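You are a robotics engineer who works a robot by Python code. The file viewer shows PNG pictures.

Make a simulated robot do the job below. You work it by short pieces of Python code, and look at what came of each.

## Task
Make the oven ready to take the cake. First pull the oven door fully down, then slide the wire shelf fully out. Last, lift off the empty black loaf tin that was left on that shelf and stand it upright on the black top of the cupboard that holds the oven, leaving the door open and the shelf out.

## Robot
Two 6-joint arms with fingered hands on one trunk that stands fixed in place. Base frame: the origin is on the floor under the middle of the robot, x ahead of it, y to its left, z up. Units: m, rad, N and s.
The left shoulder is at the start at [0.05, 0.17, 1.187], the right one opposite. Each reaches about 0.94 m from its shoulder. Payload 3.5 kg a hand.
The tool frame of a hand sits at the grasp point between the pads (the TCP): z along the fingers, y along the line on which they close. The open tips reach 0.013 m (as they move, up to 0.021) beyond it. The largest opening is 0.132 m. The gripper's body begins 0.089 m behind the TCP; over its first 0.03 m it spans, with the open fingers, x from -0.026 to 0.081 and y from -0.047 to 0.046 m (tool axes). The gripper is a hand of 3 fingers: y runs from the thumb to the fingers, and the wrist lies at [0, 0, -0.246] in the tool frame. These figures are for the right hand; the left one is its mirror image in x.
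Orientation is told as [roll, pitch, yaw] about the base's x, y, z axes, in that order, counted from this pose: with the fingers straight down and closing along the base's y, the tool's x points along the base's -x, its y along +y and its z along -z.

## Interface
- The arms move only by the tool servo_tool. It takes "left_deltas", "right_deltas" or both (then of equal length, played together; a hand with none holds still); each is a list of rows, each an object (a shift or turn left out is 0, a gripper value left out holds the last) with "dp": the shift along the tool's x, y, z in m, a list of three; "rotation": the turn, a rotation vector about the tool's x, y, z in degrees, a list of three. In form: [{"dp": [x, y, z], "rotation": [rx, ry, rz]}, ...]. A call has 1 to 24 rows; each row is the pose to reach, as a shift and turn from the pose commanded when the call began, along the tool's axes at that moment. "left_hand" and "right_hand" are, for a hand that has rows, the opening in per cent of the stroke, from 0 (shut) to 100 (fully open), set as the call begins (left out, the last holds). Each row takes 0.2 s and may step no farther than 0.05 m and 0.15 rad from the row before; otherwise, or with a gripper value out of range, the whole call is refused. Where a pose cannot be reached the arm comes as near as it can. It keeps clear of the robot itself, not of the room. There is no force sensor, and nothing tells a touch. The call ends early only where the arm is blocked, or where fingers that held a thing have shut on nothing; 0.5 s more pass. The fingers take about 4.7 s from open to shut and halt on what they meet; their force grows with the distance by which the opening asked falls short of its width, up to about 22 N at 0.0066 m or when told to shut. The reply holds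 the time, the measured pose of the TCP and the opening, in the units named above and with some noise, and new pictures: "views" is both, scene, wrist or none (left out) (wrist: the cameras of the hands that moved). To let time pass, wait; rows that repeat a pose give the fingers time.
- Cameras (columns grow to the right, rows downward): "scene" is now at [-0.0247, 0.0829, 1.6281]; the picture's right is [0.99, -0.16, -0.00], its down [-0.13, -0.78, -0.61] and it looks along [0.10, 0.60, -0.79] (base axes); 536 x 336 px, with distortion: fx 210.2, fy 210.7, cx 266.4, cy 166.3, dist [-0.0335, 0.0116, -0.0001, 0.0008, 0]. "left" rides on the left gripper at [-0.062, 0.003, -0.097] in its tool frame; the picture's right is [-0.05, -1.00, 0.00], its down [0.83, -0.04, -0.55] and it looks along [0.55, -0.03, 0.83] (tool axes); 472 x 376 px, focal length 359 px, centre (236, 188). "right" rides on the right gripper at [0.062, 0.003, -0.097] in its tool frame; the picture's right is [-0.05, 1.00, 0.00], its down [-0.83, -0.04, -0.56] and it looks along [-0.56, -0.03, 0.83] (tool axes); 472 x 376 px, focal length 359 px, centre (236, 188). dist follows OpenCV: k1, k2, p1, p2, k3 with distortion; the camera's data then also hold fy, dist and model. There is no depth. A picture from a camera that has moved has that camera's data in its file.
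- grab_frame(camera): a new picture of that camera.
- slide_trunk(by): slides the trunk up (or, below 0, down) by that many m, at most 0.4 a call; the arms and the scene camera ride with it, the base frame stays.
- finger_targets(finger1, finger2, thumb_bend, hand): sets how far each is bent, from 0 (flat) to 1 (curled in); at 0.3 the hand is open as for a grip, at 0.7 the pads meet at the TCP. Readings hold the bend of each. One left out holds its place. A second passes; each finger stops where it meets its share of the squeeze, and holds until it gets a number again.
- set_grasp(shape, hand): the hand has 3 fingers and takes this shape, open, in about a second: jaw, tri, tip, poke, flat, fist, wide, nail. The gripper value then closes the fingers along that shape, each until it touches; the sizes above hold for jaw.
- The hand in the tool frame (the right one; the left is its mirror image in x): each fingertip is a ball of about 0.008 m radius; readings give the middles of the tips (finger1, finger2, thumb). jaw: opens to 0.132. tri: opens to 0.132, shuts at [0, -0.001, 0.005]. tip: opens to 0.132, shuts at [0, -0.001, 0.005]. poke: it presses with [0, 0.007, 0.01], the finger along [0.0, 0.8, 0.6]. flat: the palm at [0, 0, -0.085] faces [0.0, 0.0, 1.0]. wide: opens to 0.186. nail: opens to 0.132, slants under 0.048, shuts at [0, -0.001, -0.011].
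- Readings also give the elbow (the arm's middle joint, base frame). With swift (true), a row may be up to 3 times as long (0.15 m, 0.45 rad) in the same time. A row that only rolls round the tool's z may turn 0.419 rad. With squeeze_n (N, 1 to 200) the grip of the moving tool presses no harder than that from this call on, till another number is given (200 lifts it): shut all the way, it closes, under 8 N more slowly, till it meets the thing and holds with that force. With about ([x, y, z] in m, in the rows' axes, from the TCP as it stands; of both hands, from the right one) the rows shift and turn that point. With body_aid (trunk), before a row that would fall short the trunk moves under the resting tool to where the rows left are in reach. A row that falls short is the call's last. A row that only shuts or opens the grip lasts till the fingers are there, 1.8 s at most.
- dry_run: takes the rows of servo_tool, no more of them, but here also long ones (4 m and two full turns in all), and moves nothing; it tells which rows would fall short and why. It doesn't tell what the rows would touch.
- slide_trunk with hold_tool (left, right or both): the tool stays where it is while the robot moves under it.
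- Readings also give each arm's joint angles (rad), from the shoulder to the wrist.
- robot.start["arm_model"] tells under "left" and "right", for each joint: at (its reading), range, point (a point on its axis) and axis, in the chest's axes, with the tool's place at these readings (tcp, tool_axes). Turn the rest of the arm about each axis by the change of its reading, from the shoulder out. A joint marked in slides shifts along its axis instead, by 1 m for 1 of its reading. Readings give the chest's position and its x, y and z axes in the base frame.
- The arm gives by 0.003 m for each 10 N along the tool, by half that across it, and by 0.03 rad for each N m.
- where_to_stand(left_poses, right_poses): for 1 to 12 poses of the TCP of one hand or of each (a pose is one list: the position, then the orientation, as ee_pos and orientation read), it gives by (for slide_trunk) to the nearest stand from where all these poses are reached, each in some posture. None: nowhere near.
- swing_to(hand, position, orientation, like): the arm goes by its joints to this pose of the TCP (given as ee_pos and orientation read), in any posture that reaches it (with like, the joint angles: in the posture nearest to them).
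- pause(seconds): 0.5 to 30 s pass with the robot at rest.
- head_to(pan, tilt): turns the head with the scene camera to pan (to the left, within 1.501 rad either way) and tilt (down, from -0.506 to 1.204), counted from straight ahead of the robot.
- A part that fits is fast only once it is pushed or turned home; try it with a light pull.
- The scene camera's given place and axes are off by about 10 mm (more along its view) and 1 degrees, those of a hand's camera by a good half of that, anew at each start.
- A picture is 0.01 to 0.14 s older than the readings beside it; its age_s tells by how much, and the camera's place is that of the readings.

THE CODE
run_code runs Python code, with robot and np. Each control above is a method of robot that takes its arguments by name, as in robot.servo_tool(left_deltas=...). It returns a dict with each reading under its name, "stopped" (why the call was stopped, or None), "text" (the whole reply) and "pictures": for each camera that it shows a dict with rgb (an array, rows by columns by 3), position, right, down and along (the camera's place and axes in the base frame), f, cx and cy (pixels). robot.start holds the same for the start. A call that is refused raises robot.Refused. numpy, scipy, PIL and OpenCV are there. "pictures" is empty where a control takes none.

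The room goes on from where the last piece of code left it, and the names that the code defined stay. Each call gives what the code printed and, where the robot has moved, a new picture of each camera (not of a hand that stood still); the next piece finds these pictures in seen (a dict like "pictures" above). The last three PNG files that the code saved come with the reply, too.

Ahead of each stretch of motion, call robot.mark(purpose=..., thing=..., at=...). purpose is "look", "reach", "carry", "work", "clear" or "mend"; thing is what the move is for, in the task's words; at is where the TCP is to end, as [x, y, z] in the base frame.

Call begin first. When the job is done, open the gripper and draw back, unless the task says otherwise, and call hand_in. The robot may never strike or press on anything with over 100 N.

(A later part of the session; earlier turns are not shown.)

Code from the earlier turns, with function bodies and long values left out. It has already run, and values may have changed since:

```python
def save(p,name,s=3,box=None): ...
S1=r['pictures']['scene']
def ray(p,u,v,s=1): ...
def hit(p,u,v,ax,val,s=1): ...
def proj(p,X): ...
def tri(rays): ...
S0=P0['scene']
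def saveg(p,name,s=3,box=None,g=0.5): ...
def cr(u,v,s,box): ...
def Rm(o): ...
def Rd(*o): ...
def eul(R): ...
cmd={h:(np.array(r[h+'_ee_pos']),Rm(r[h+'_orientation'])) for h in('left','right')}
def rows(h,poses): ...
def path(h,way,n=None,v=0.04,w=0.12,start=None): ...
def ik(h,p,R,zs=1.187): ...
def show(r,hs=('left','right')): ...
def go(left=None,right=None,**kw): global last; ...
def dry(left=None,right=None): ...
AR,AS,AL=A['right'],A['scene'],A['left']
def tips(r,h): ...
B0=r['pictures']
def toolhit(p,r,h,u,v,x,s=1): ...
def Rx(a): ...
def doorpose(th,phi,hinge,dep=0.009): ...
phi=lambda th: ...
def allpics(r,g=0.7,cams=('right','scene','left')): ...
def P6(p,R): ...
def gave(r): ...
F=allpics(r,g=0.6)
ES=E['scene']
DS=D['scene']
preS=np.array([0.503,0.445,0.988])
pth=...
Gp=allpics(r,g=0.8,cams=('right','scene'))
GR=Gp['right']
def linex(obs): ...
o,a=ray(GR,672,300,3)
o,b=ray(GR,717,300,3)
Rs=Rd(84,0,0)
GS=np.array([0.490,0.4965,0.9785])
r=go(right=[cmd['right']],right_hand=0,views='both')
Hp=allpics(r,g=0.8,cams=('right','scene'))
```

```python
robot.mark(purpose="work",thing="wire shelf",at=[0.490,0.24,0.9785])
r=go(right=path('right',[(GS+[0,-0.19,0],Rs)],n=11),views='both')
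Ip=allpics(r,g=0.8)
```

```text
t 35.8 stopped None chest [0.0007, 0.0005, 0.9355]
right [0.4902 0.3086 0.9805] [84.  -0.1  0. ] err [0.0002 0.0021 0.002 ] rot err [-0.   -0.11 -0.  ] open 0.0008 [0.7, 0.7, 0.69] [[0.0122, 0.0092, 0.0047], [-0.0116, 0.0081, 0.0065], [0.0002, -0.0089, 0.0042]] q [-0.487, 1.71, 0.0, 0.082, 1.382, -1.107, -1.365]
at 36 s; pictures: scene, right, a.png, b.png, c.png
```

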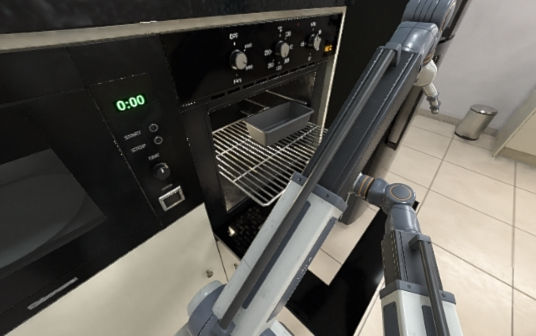

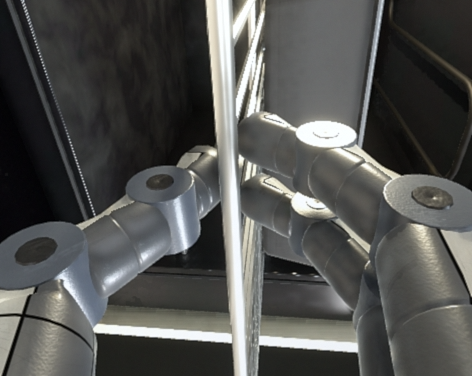

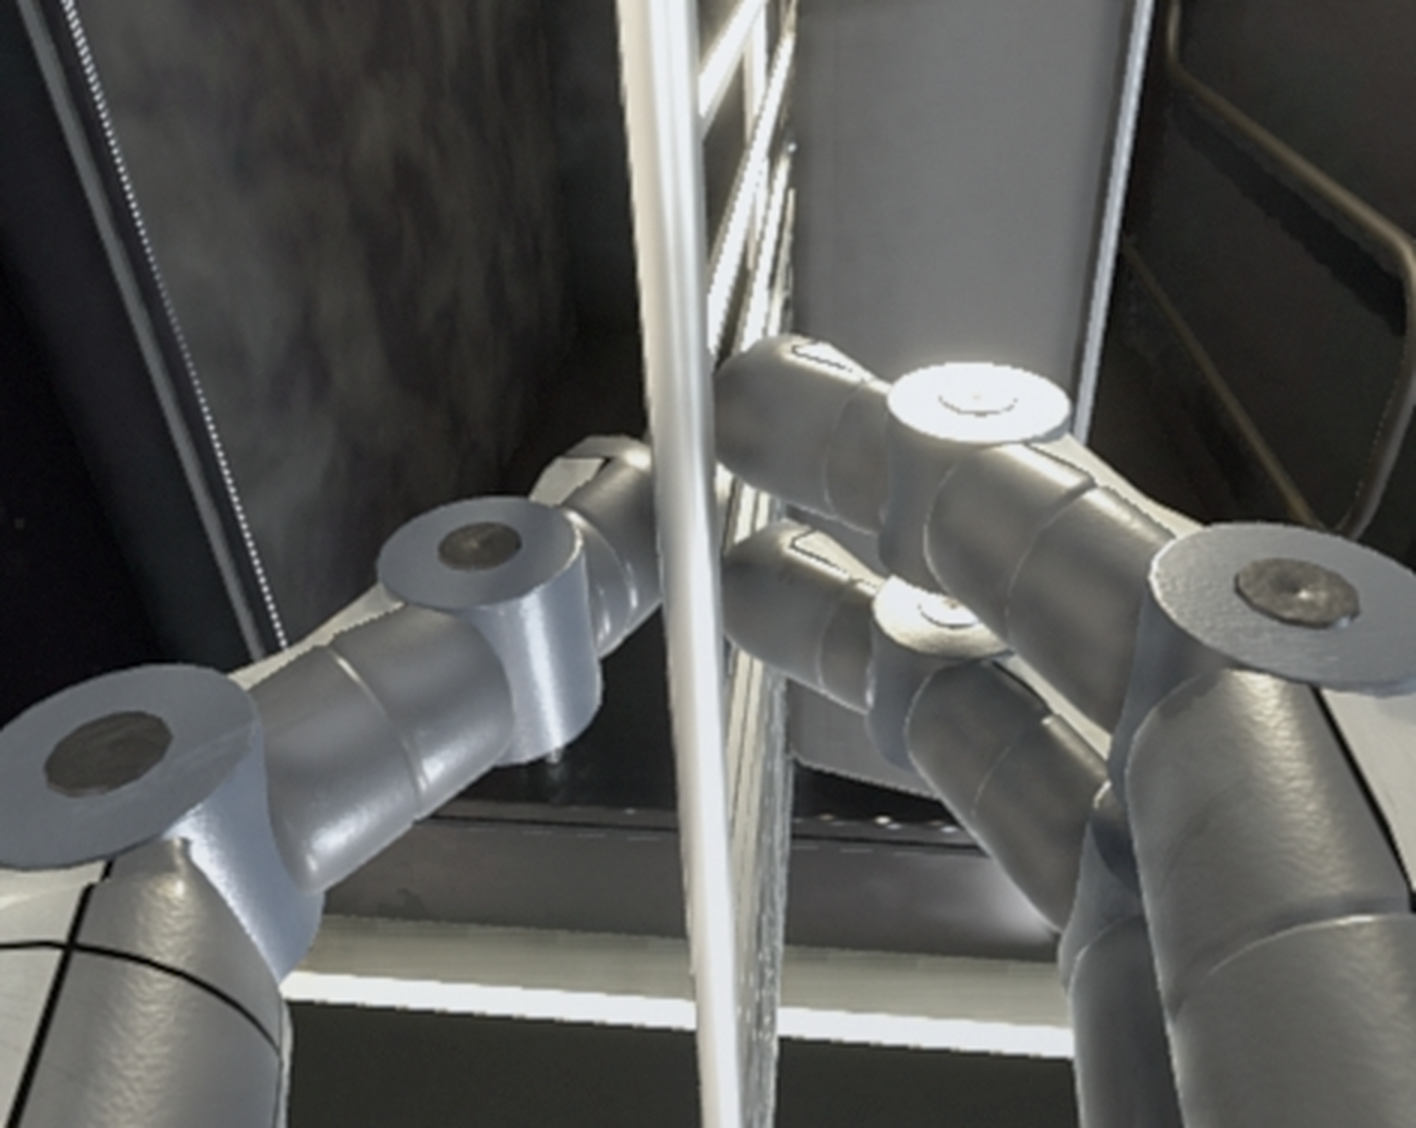

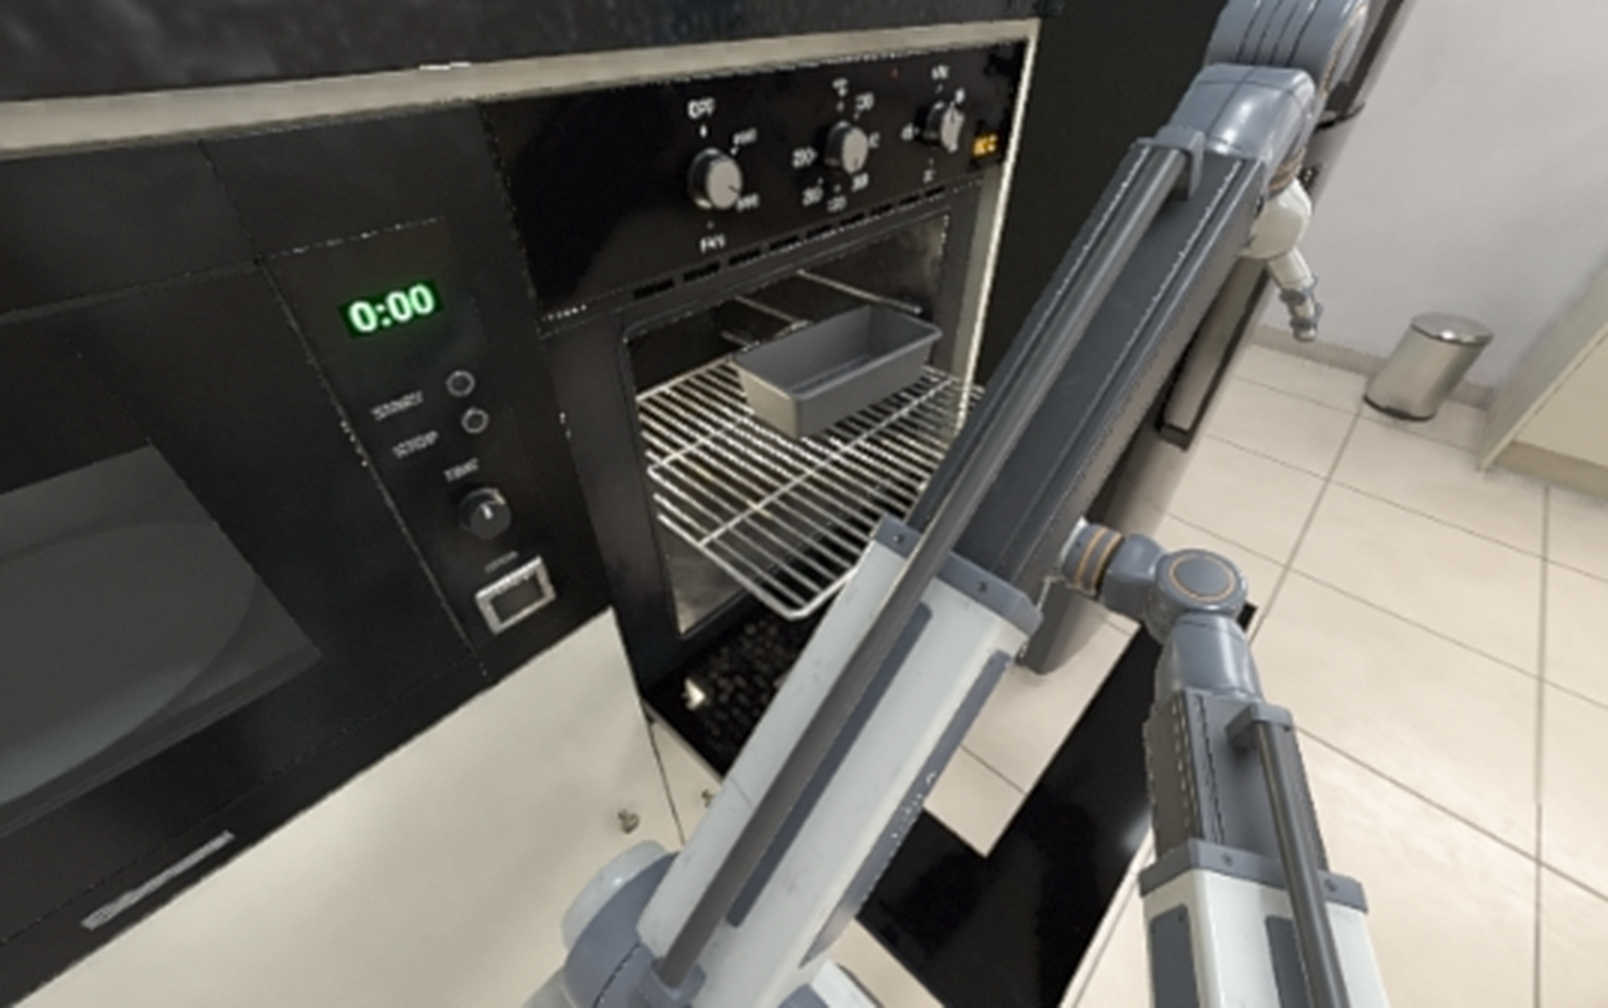

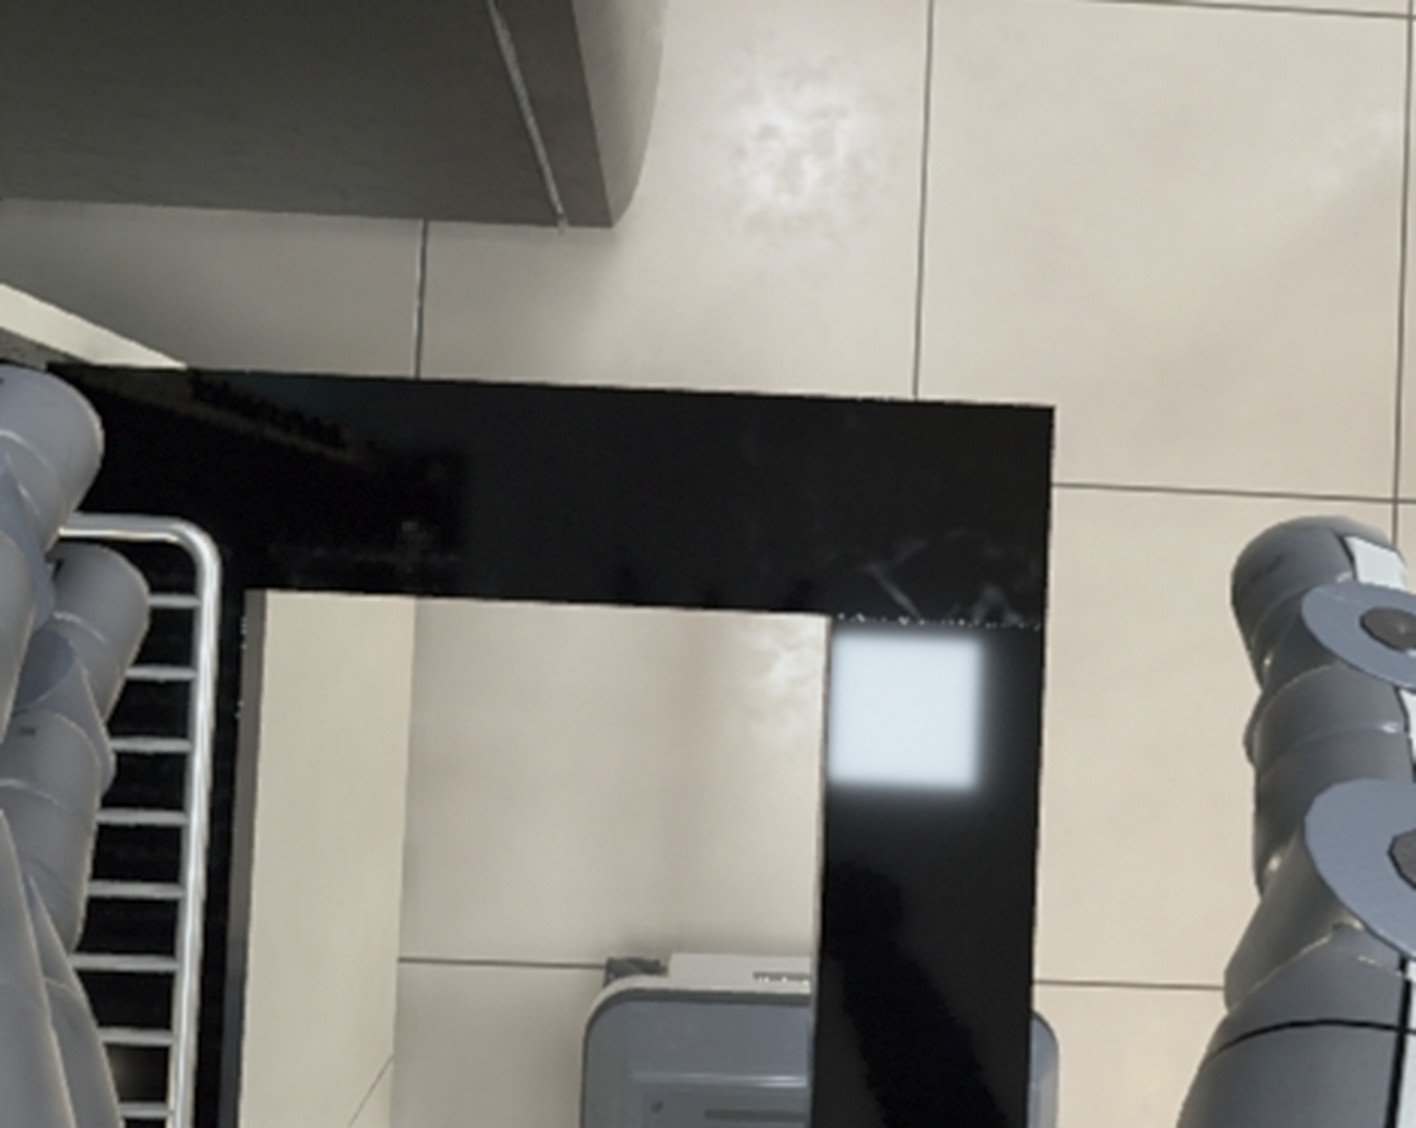

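```python
def bary():
    p=robot.grab_frame(camera='left')['pictures']['left']
    a=np.array(p['rgb']).astype(float).mean(2)[191:195].mean(0)
    idx=np.where(a[52:330]>120)[0]+52
    return hit(p,idx.mean(),192.5,2,0.979)[1] if len(idx) else np.nan
b0=bary();print(b0)
d=0.19
while d<0.275:
    ps=[(GS+[0,-(d+x),0],Rs) for x in (0.009,0.018)]; d+=0.018
    r=go(right=ps); b=bary(); lag=b-(b0-(d-0.19)); print(round(d,3),b,lag)
    if r['stopped'] or r['right_ee_pos'][1]-cmd['right'][0][1]>0.0055 or lag>0.005: break
Jp=allpics(r,g=0.8)
```

```text
0.29870521730322674
t 36.6 stopped None chest [0.0007, 0.0005, 0.9356]
right [0.49   0.2903 0.9784] [84.1 -0.1 -0.1] err [ 0.      0.0018 -0.0001] rot err [ 0.11 -0.11 -0.11] open 0.0008 [0.7, 0.7, 0.69] [[0.0122, 0.0092, 0.0047], [-0.0117, 0.009, 0.0062], [0.0002, -0.0089, 0.0042]] q [-0.456, 1.71, 0.0, 0.073, 1.389, -1.136, -1.37]
0.208 0.2805817277151774 -0.0001234895880493081
t 37.5 stopped None chest [0.0011, 0.0009, 0.9363]
right [0.4911 0.276  0.9787] [84.  -0.1 -0.1] err [0.0011 0.0055 0.0002] rot err [-0.   -0.11 -0.11] open 0.0007 [0.7, 0.69, 0.69] [[0.0122, 0.0092, 0.0047], [-0.0117, 0.009, 0.0062], [0.0002, -0.0089, 0.0042]] q [-0.428, 1.714, 0.0, 0.066, 1.395, -1.164, -1.37]
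0.226 0.26823167250810453 0.005526455204877767
at 37 s; pictures: scene, right, a.png, b.png, c.png
```

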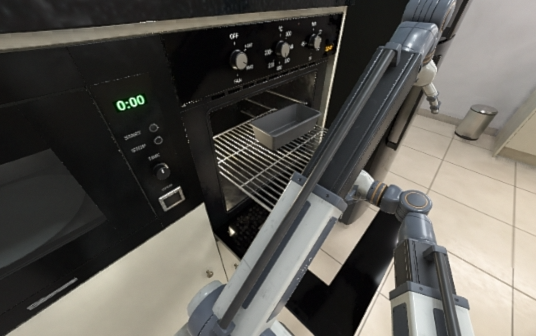

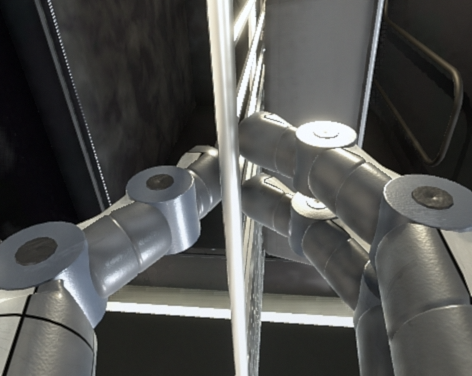

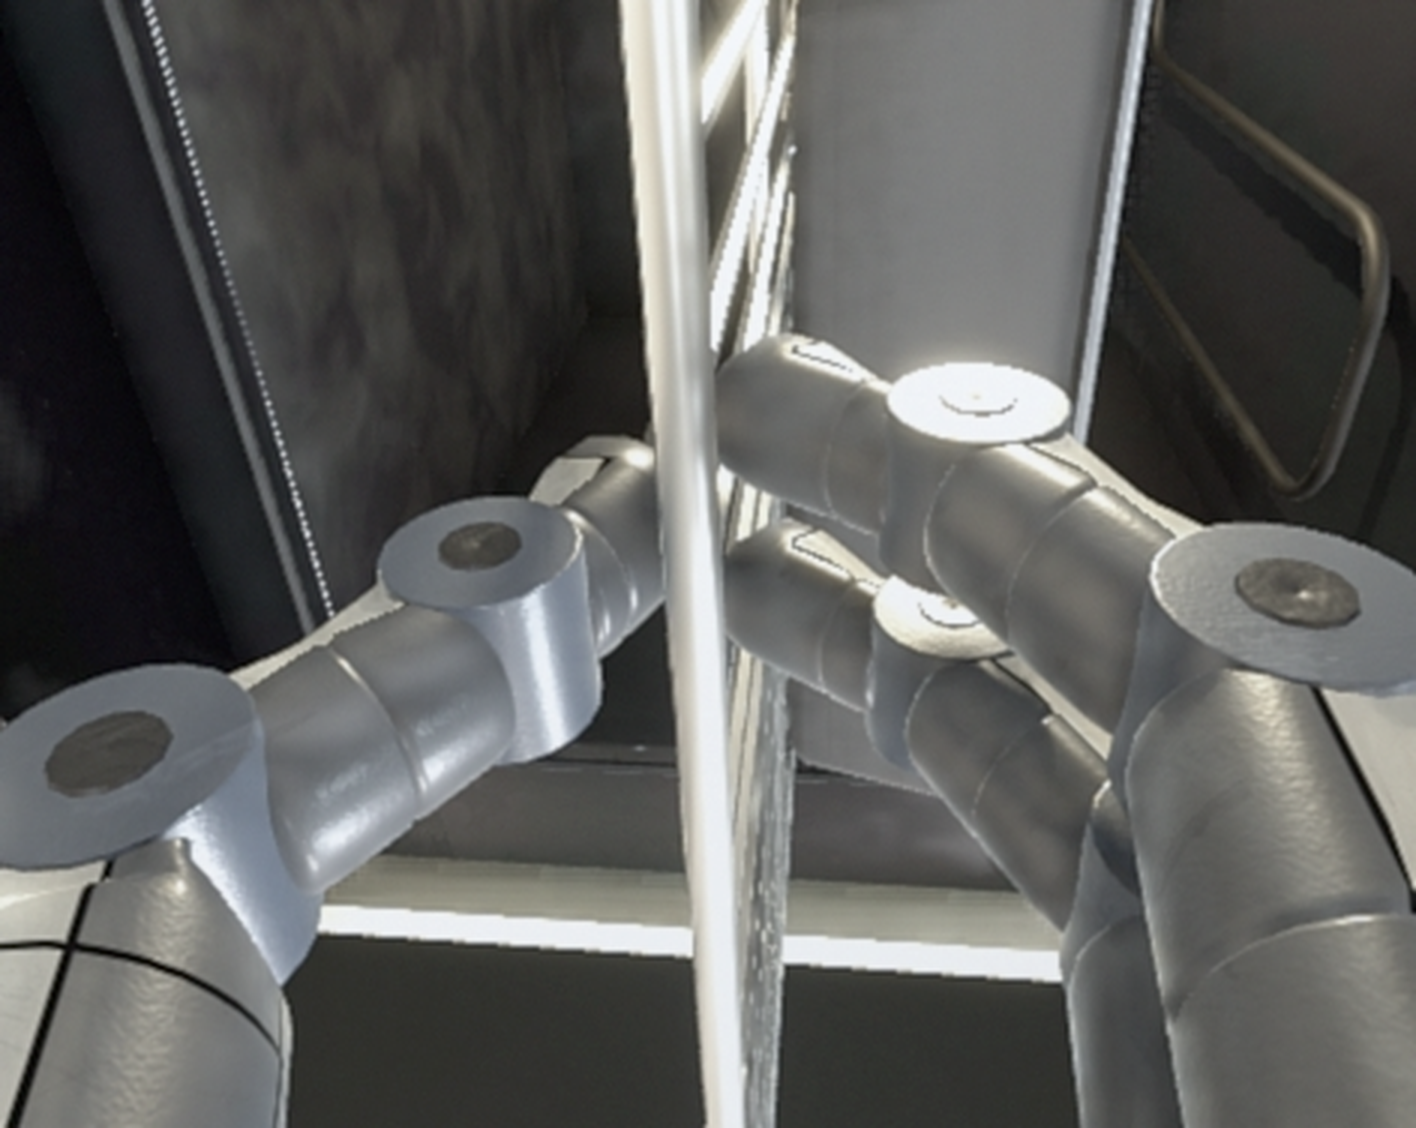

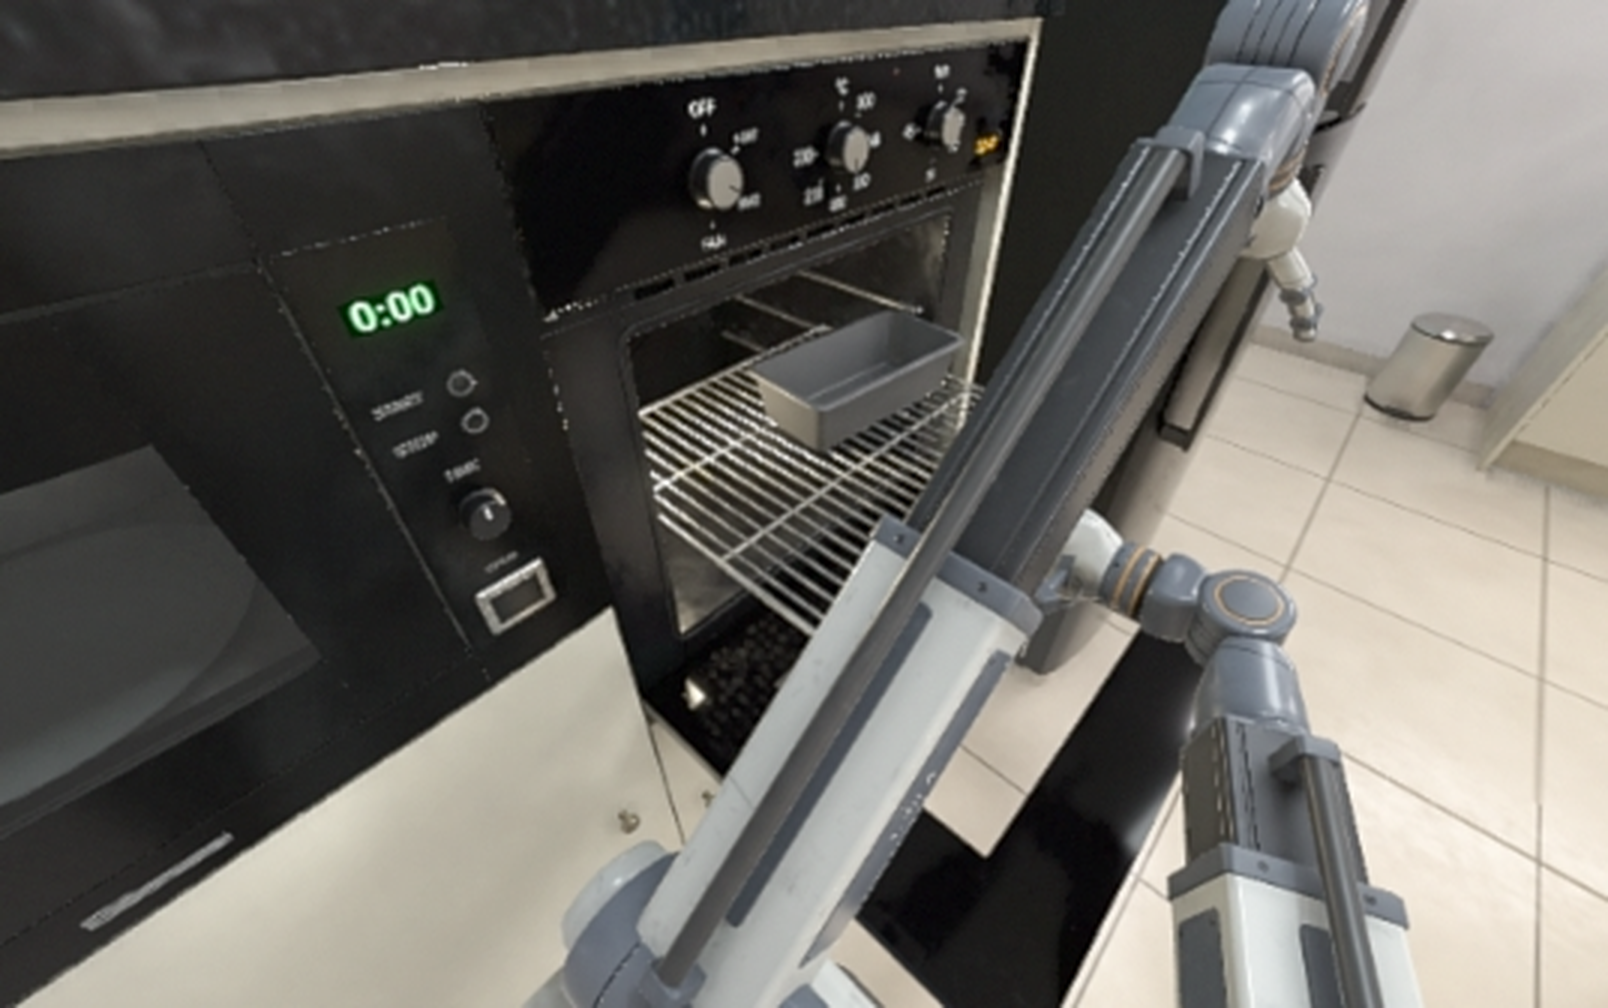

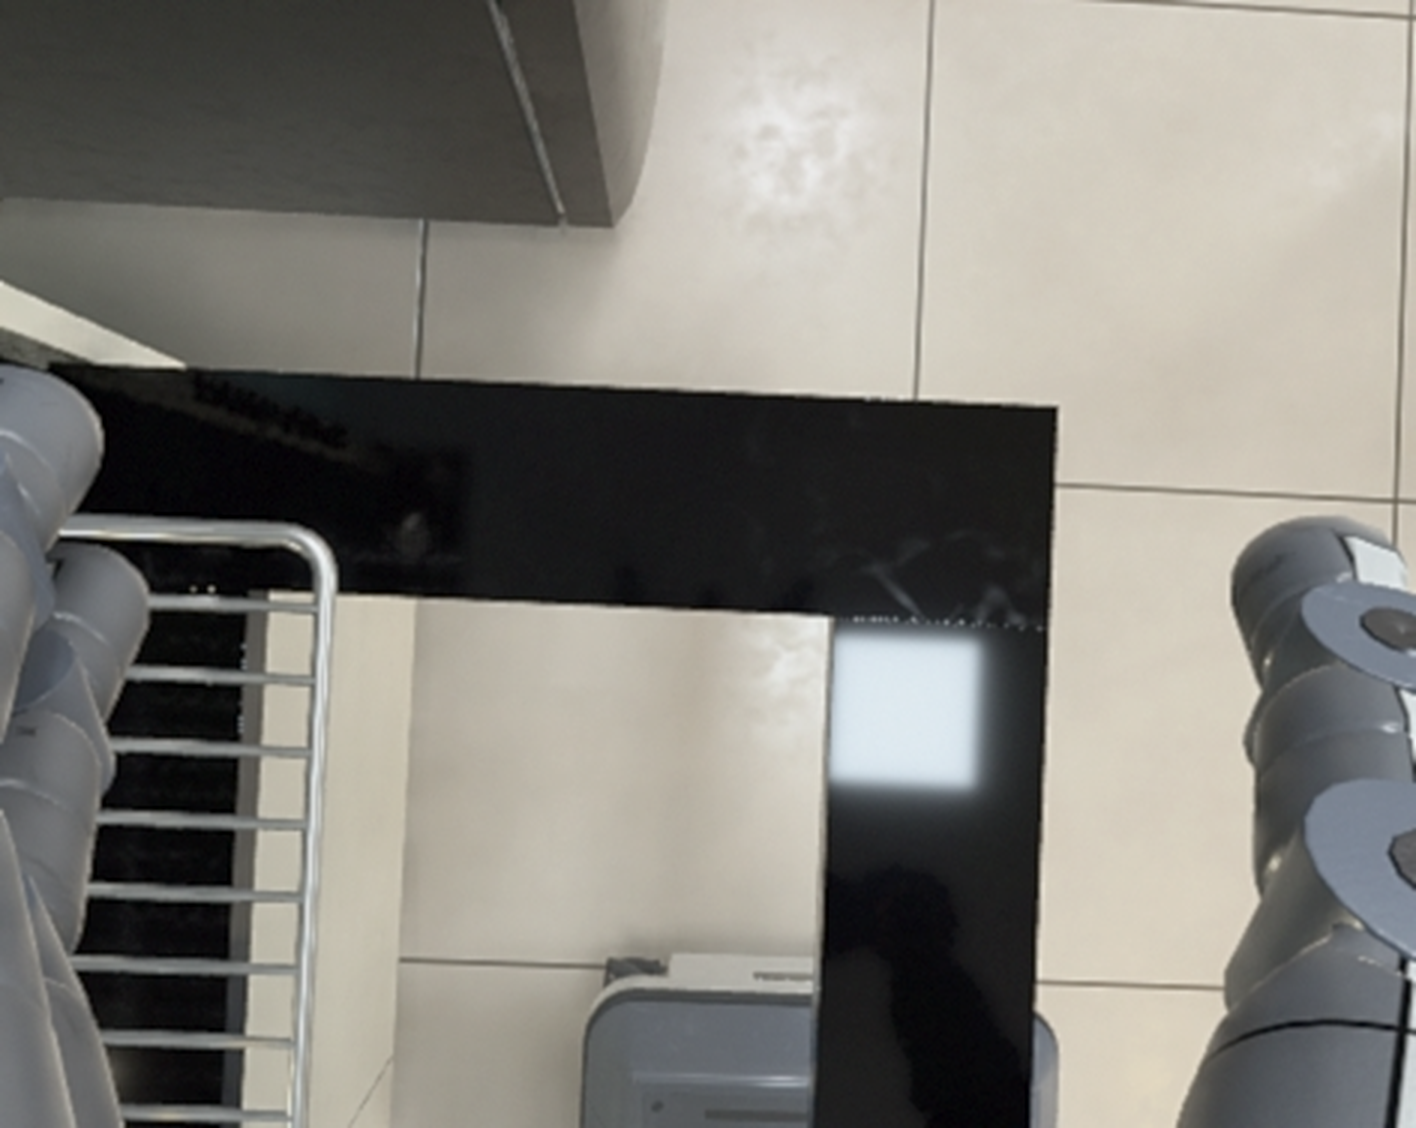

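```python
r=go(right=[(GS+[0,-(d+0.004),0],Rs)]); print(bary())
JS=Jp['scene']
imgs=[np.array(robot.grab_frame(camera='scene')['pictures']['scene']['rgb']).astype(float) for i in range(4)]
JS=robot.grab_frame(camera='scene')['pictures']['scene']; JS=dict(JS); JS['rgb']=np.mean(imgs,0)
saveg(JS,'a.png',14,(235,90,335,165),0.7)
```

```text
t 38.0 stopped None chest [0.0007, 0.0008, 0.9363]
right [0.4893 0.2734 0.9784] [84.  -0.1  0. ] err [-0.0007  0.0069 -0.0001] rot err [-0.   -0.11 -0.  ] open 0.0007 [0.7, 0.69, 0.69] [[0.0122, 0.0092, 0.0047], [-0.0117, 0.009, 0.0062], [0.0002, -0.0089, 0.0042]] q [-0.421, 1.714, 0.0, 0.066, 1.396, -1.173, -1.372]
0.2685701861568537
at 38 s; pictures: scene, right, a.png
```

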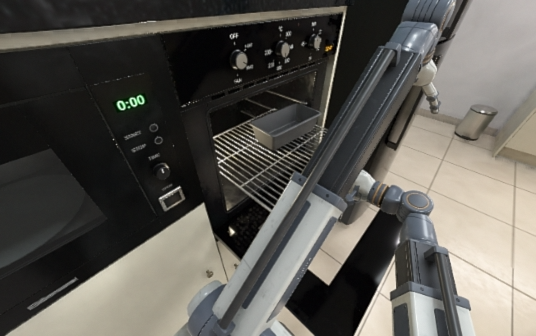

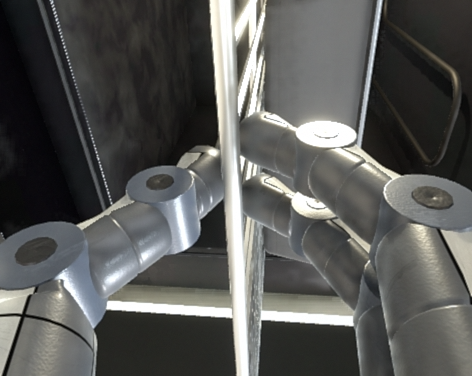

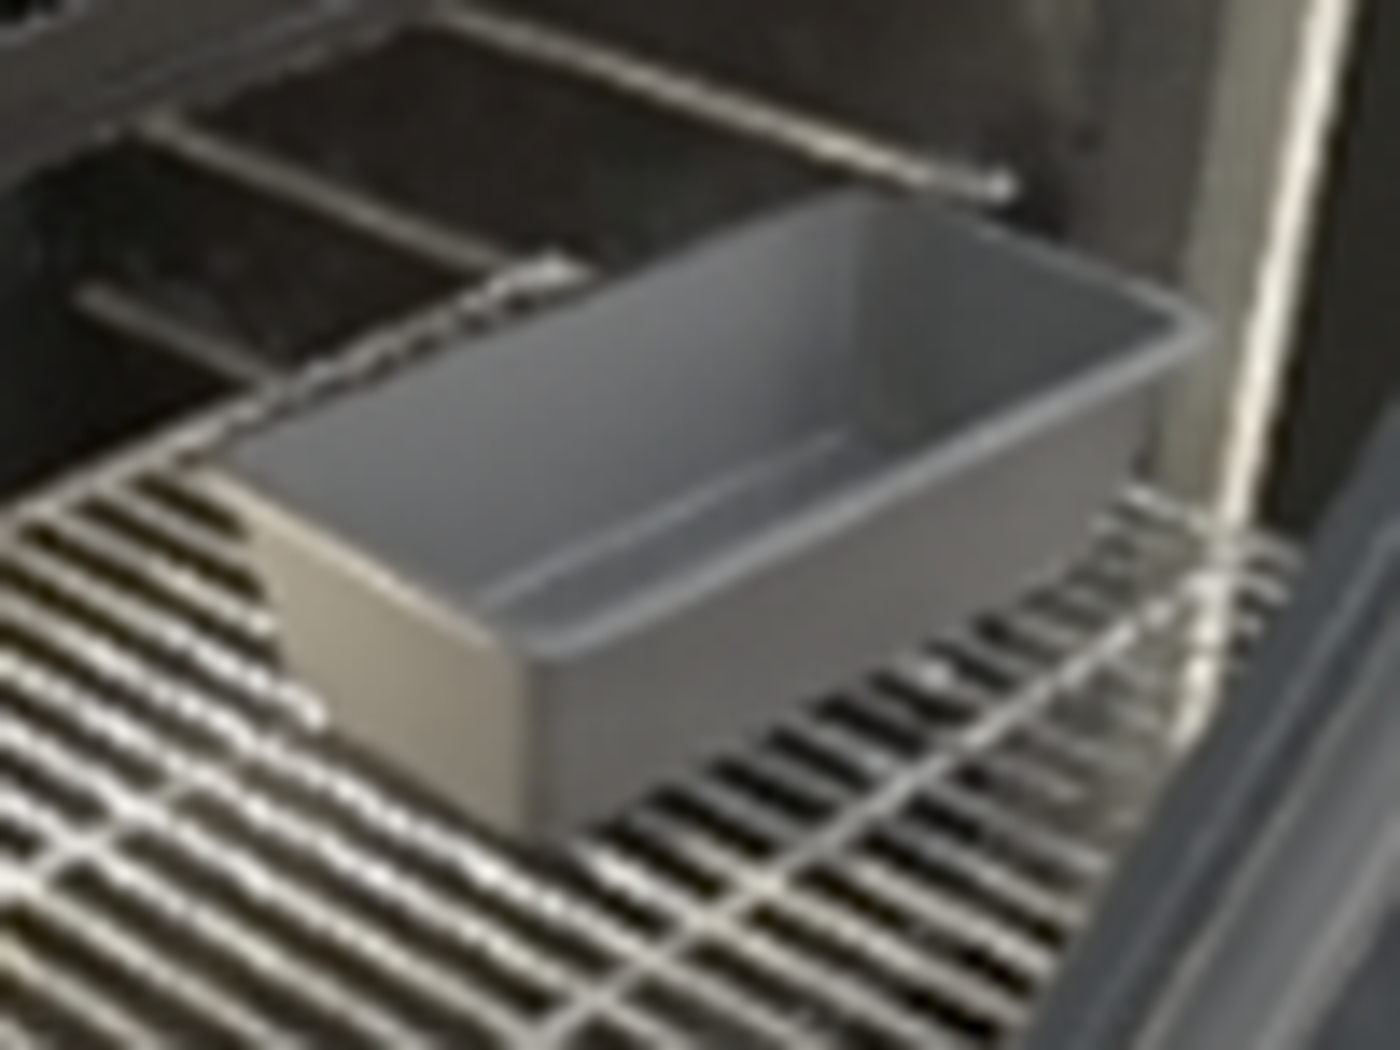

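```python
bx=(235,90)
for z in (1.048,1.054):
  print(z,[hit(JS,*cr(*uv,14,bx),2,z) for uv in [(530,668),(1228,328),(868,180),(185,470)]])
print('bottom',[hit(JS,*cr(*uv,14,bx),2,0.981) for uv in [(535,858),(1120,535),(305,700)]])
print('rim line',linex([(GR,(1105,100),3),(Hp['right'],(1133,100),3),(ES,cr(480,497,10,(195,60)),1)]))
# counter edge
print('top edge',linex([(S1,(500,455),3),(S0,(870,258),3)]))
print('top corner under',tri([ray(S1,1008,252,3),ray(JS,1062,14,3)]))
print('cream corner',tri([ray(S1,993,263,3),ray(JS,1040,20,3)]))
for y in (0.425,0.43,0.435,0.44,0.45):print(y,hit(JS,450,66,1,y,3),hit(S1,585,465,1,y,3),hit(S1,560,432,1,y,3))
print('knobs',[tri([ray(S1,*a,3),ray(JS,*b,3)]) for a,b in [((740,470),(724,186)),((840,410),(854,152)),((917,362),(953,128))]])
print('panel bottom',tri([ray(S1,613,585,3),ray(JS,545,322,3)]),'cavity TL',tri([ray(DS,665,560,3),ray(JS,622,330,3)]))
print(JS['position'])
```

```text
1.048 [array([0.4479, 0.4322, 1.048 ]), array([0.6985, 0.409 , 1.048 ]), array([0.7093, 0.5354, 1.048 ]), array([0.4569, 0.5533, 1.048 ])]
1.054 [array([0.4407, 0.426 , 1.054 ]), array([0.687 , 0.4031, 1.054 ]), array([0.6977, 0.5274, 1.054 ]), array([0.4496, 0.545 , 1.054 ])]
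bottom [array([0.4655, 0.4447, 0.981 ]), array([0.6928, 0.4275, 0.981 ]), array([0.4764, 0.5343, 0.981 ])]
rim line (array([0.6424, 1.0509]), array([-0.0001,  0.0001,  0.    ]))
top edge (array([0.4885, 1.3724]), array([0., 0.]))
top corner under (array([0.8277, 0.4365, 1.3671]), [np.float64(0.0018589360157004126), np.float64(0.001858936015700491)])
cream corner (array([0.7879, 0.4378, 1.3629]), [np.float64(0.0006410201697803619), np.float64(0.0006410201697802786)])
0.425 [0.175 0.425 1.366] [0.1898 0.425  1.3767] [0.1789 0.425  1.4104]
0.43 [0.177  0.43   1.3656] [0.192  0.43   1.3729] [0.1809 0.43   1.4071]
0.435 [0.179  0.435  1.3651] [0.1942 0.435  1.3692] [0.183  0.435  1.4038]
0.44 [0.181  0.44   1.3647] [0.1964 0.44   1.3654] [0.185  0.44   1.4005]
0.45 [0.185  0.45   1.3638] [0.2007 0.45   1.3579] [0.1891 0.45   1.3939]
knobs [(array([0.3423, 0.4336, 1.2824]), [np.float64(0.001083155048902068), np.float64(0.0010831550489019378)]), (array([0.4867, 0.433 , 1.2833]), [np.float64(6.90096768807088e-05), np.float64(6.900967688071747e-05)]), (array([0.6341, 0.4334, 1.2834]), [np.float64(0.0018780629562823031), np.float64(0.0018780629562822522)])]
panel bottom (array([0.198 , 0.4516, 1.2239]), [np.float64(0.0010312832959183417), np.float64(0.001031283295918479)]) cavity TL (array([0.2676, 0.4764, 1.1866]), [np.float64(0.00026135101280737723), np.float64(0.0002613510128074357)])
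[0.0318 0.0681 1.3975]
at 38 s; pictures: none, as the robot has not moved
```

```python
park=np.array([0.49,0.04,0.985])
robot.mark(purpose="clear",thing="wire shelf",at=[float(x) for x in park])
r=go(right=[cmd['right']],right_hand=18)
r=go(right=path('right',[(park,Rs)],n=9),right_hand=60)
print(bary())
robot.mark(purpose="reach",thing="loaf tin",at=[0.567,0.422,1.03])
r=robot.slide_trunk(by=0.275,hold_tool='both'); show(r); print(r['trunk travel left (down, up)'])
Kp=allpics(r,g=0.8)
```

```text
t 39.2 stopped None chest [0.0007, 0.0002, 0.936]
right [0.4898 0.2655 0.9794] [83.8 -0.1  0. ] err [-0.0002 -0.001   0.0009] rot err [-0.18 -0.11 -0.  ] open 0.0234 [0.63, 0.63, 0.63] [[0.012, 0.019, 0.0046], [-0.0126, 0.02, 0.0049], [0.0002, -0.0198, 0.0036]] q [-0.41, 1.716, 0.0, 0.063, 1.393, -1.183, -1.372]
t 42.0 stopped None chest [0.0007, -0.0, 0.936]
right [0.4876 0.0407 0.9849] [83.8 -0.1  0. ] err [-0.0024  0.0007 -0.0001] rot err [-0.18 -0.11 -0.  ] open 0.0787 [0.46, 0.46, 0.47] [[0.0121, 0.0481, 0.0049], [-0.0121, 0.0481, 0.0063], [0.0, -0.0486, 0.0041]] q [0.079, 1.742, 0.0, 0.026, 1.478, -1.667, -1.41]
0.2696048571325517
t 46.8 stopped None chest [0.0011, 0.0004, 1.2087]
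left [0.6992 0.169  1.1607] [ -0.2 -35.    0.1] err [-0.0008 -0.001   0.0007] rot err [-0.14  0.05 -0.04] open 0.1316 [0.3, 0.3, 0.3] [[-0.012, 0.0738, 0.0048], [0.0119, 0.0737, 0.0051], [-0.0006, -0.0748, 0.0042]] q [-0.002, 1.866, 0.0, 0.11, 0.0, -1.253, 1.573]
right [0.4872 0.0411 0.9847] [83.8 -0.1  0. ] err [-0.0028  0.0011 -0.0003] rot err [-0.18 -0.11 -0.  ] open 0.0787 [0.46, 0.46, 0.47] [[0.0121, 0.0481, 0.0049], [-0.0121, 0.0481, 0.0063], [0.0, -0.0486, 0.0041]] q [0.079, 1.148, 0.0, 0.061, 1.442, -1.597, -2.002]
[-0.697, 0.013]
at 47 s; pictures: scene, right, a.png, b.png, c.png
```

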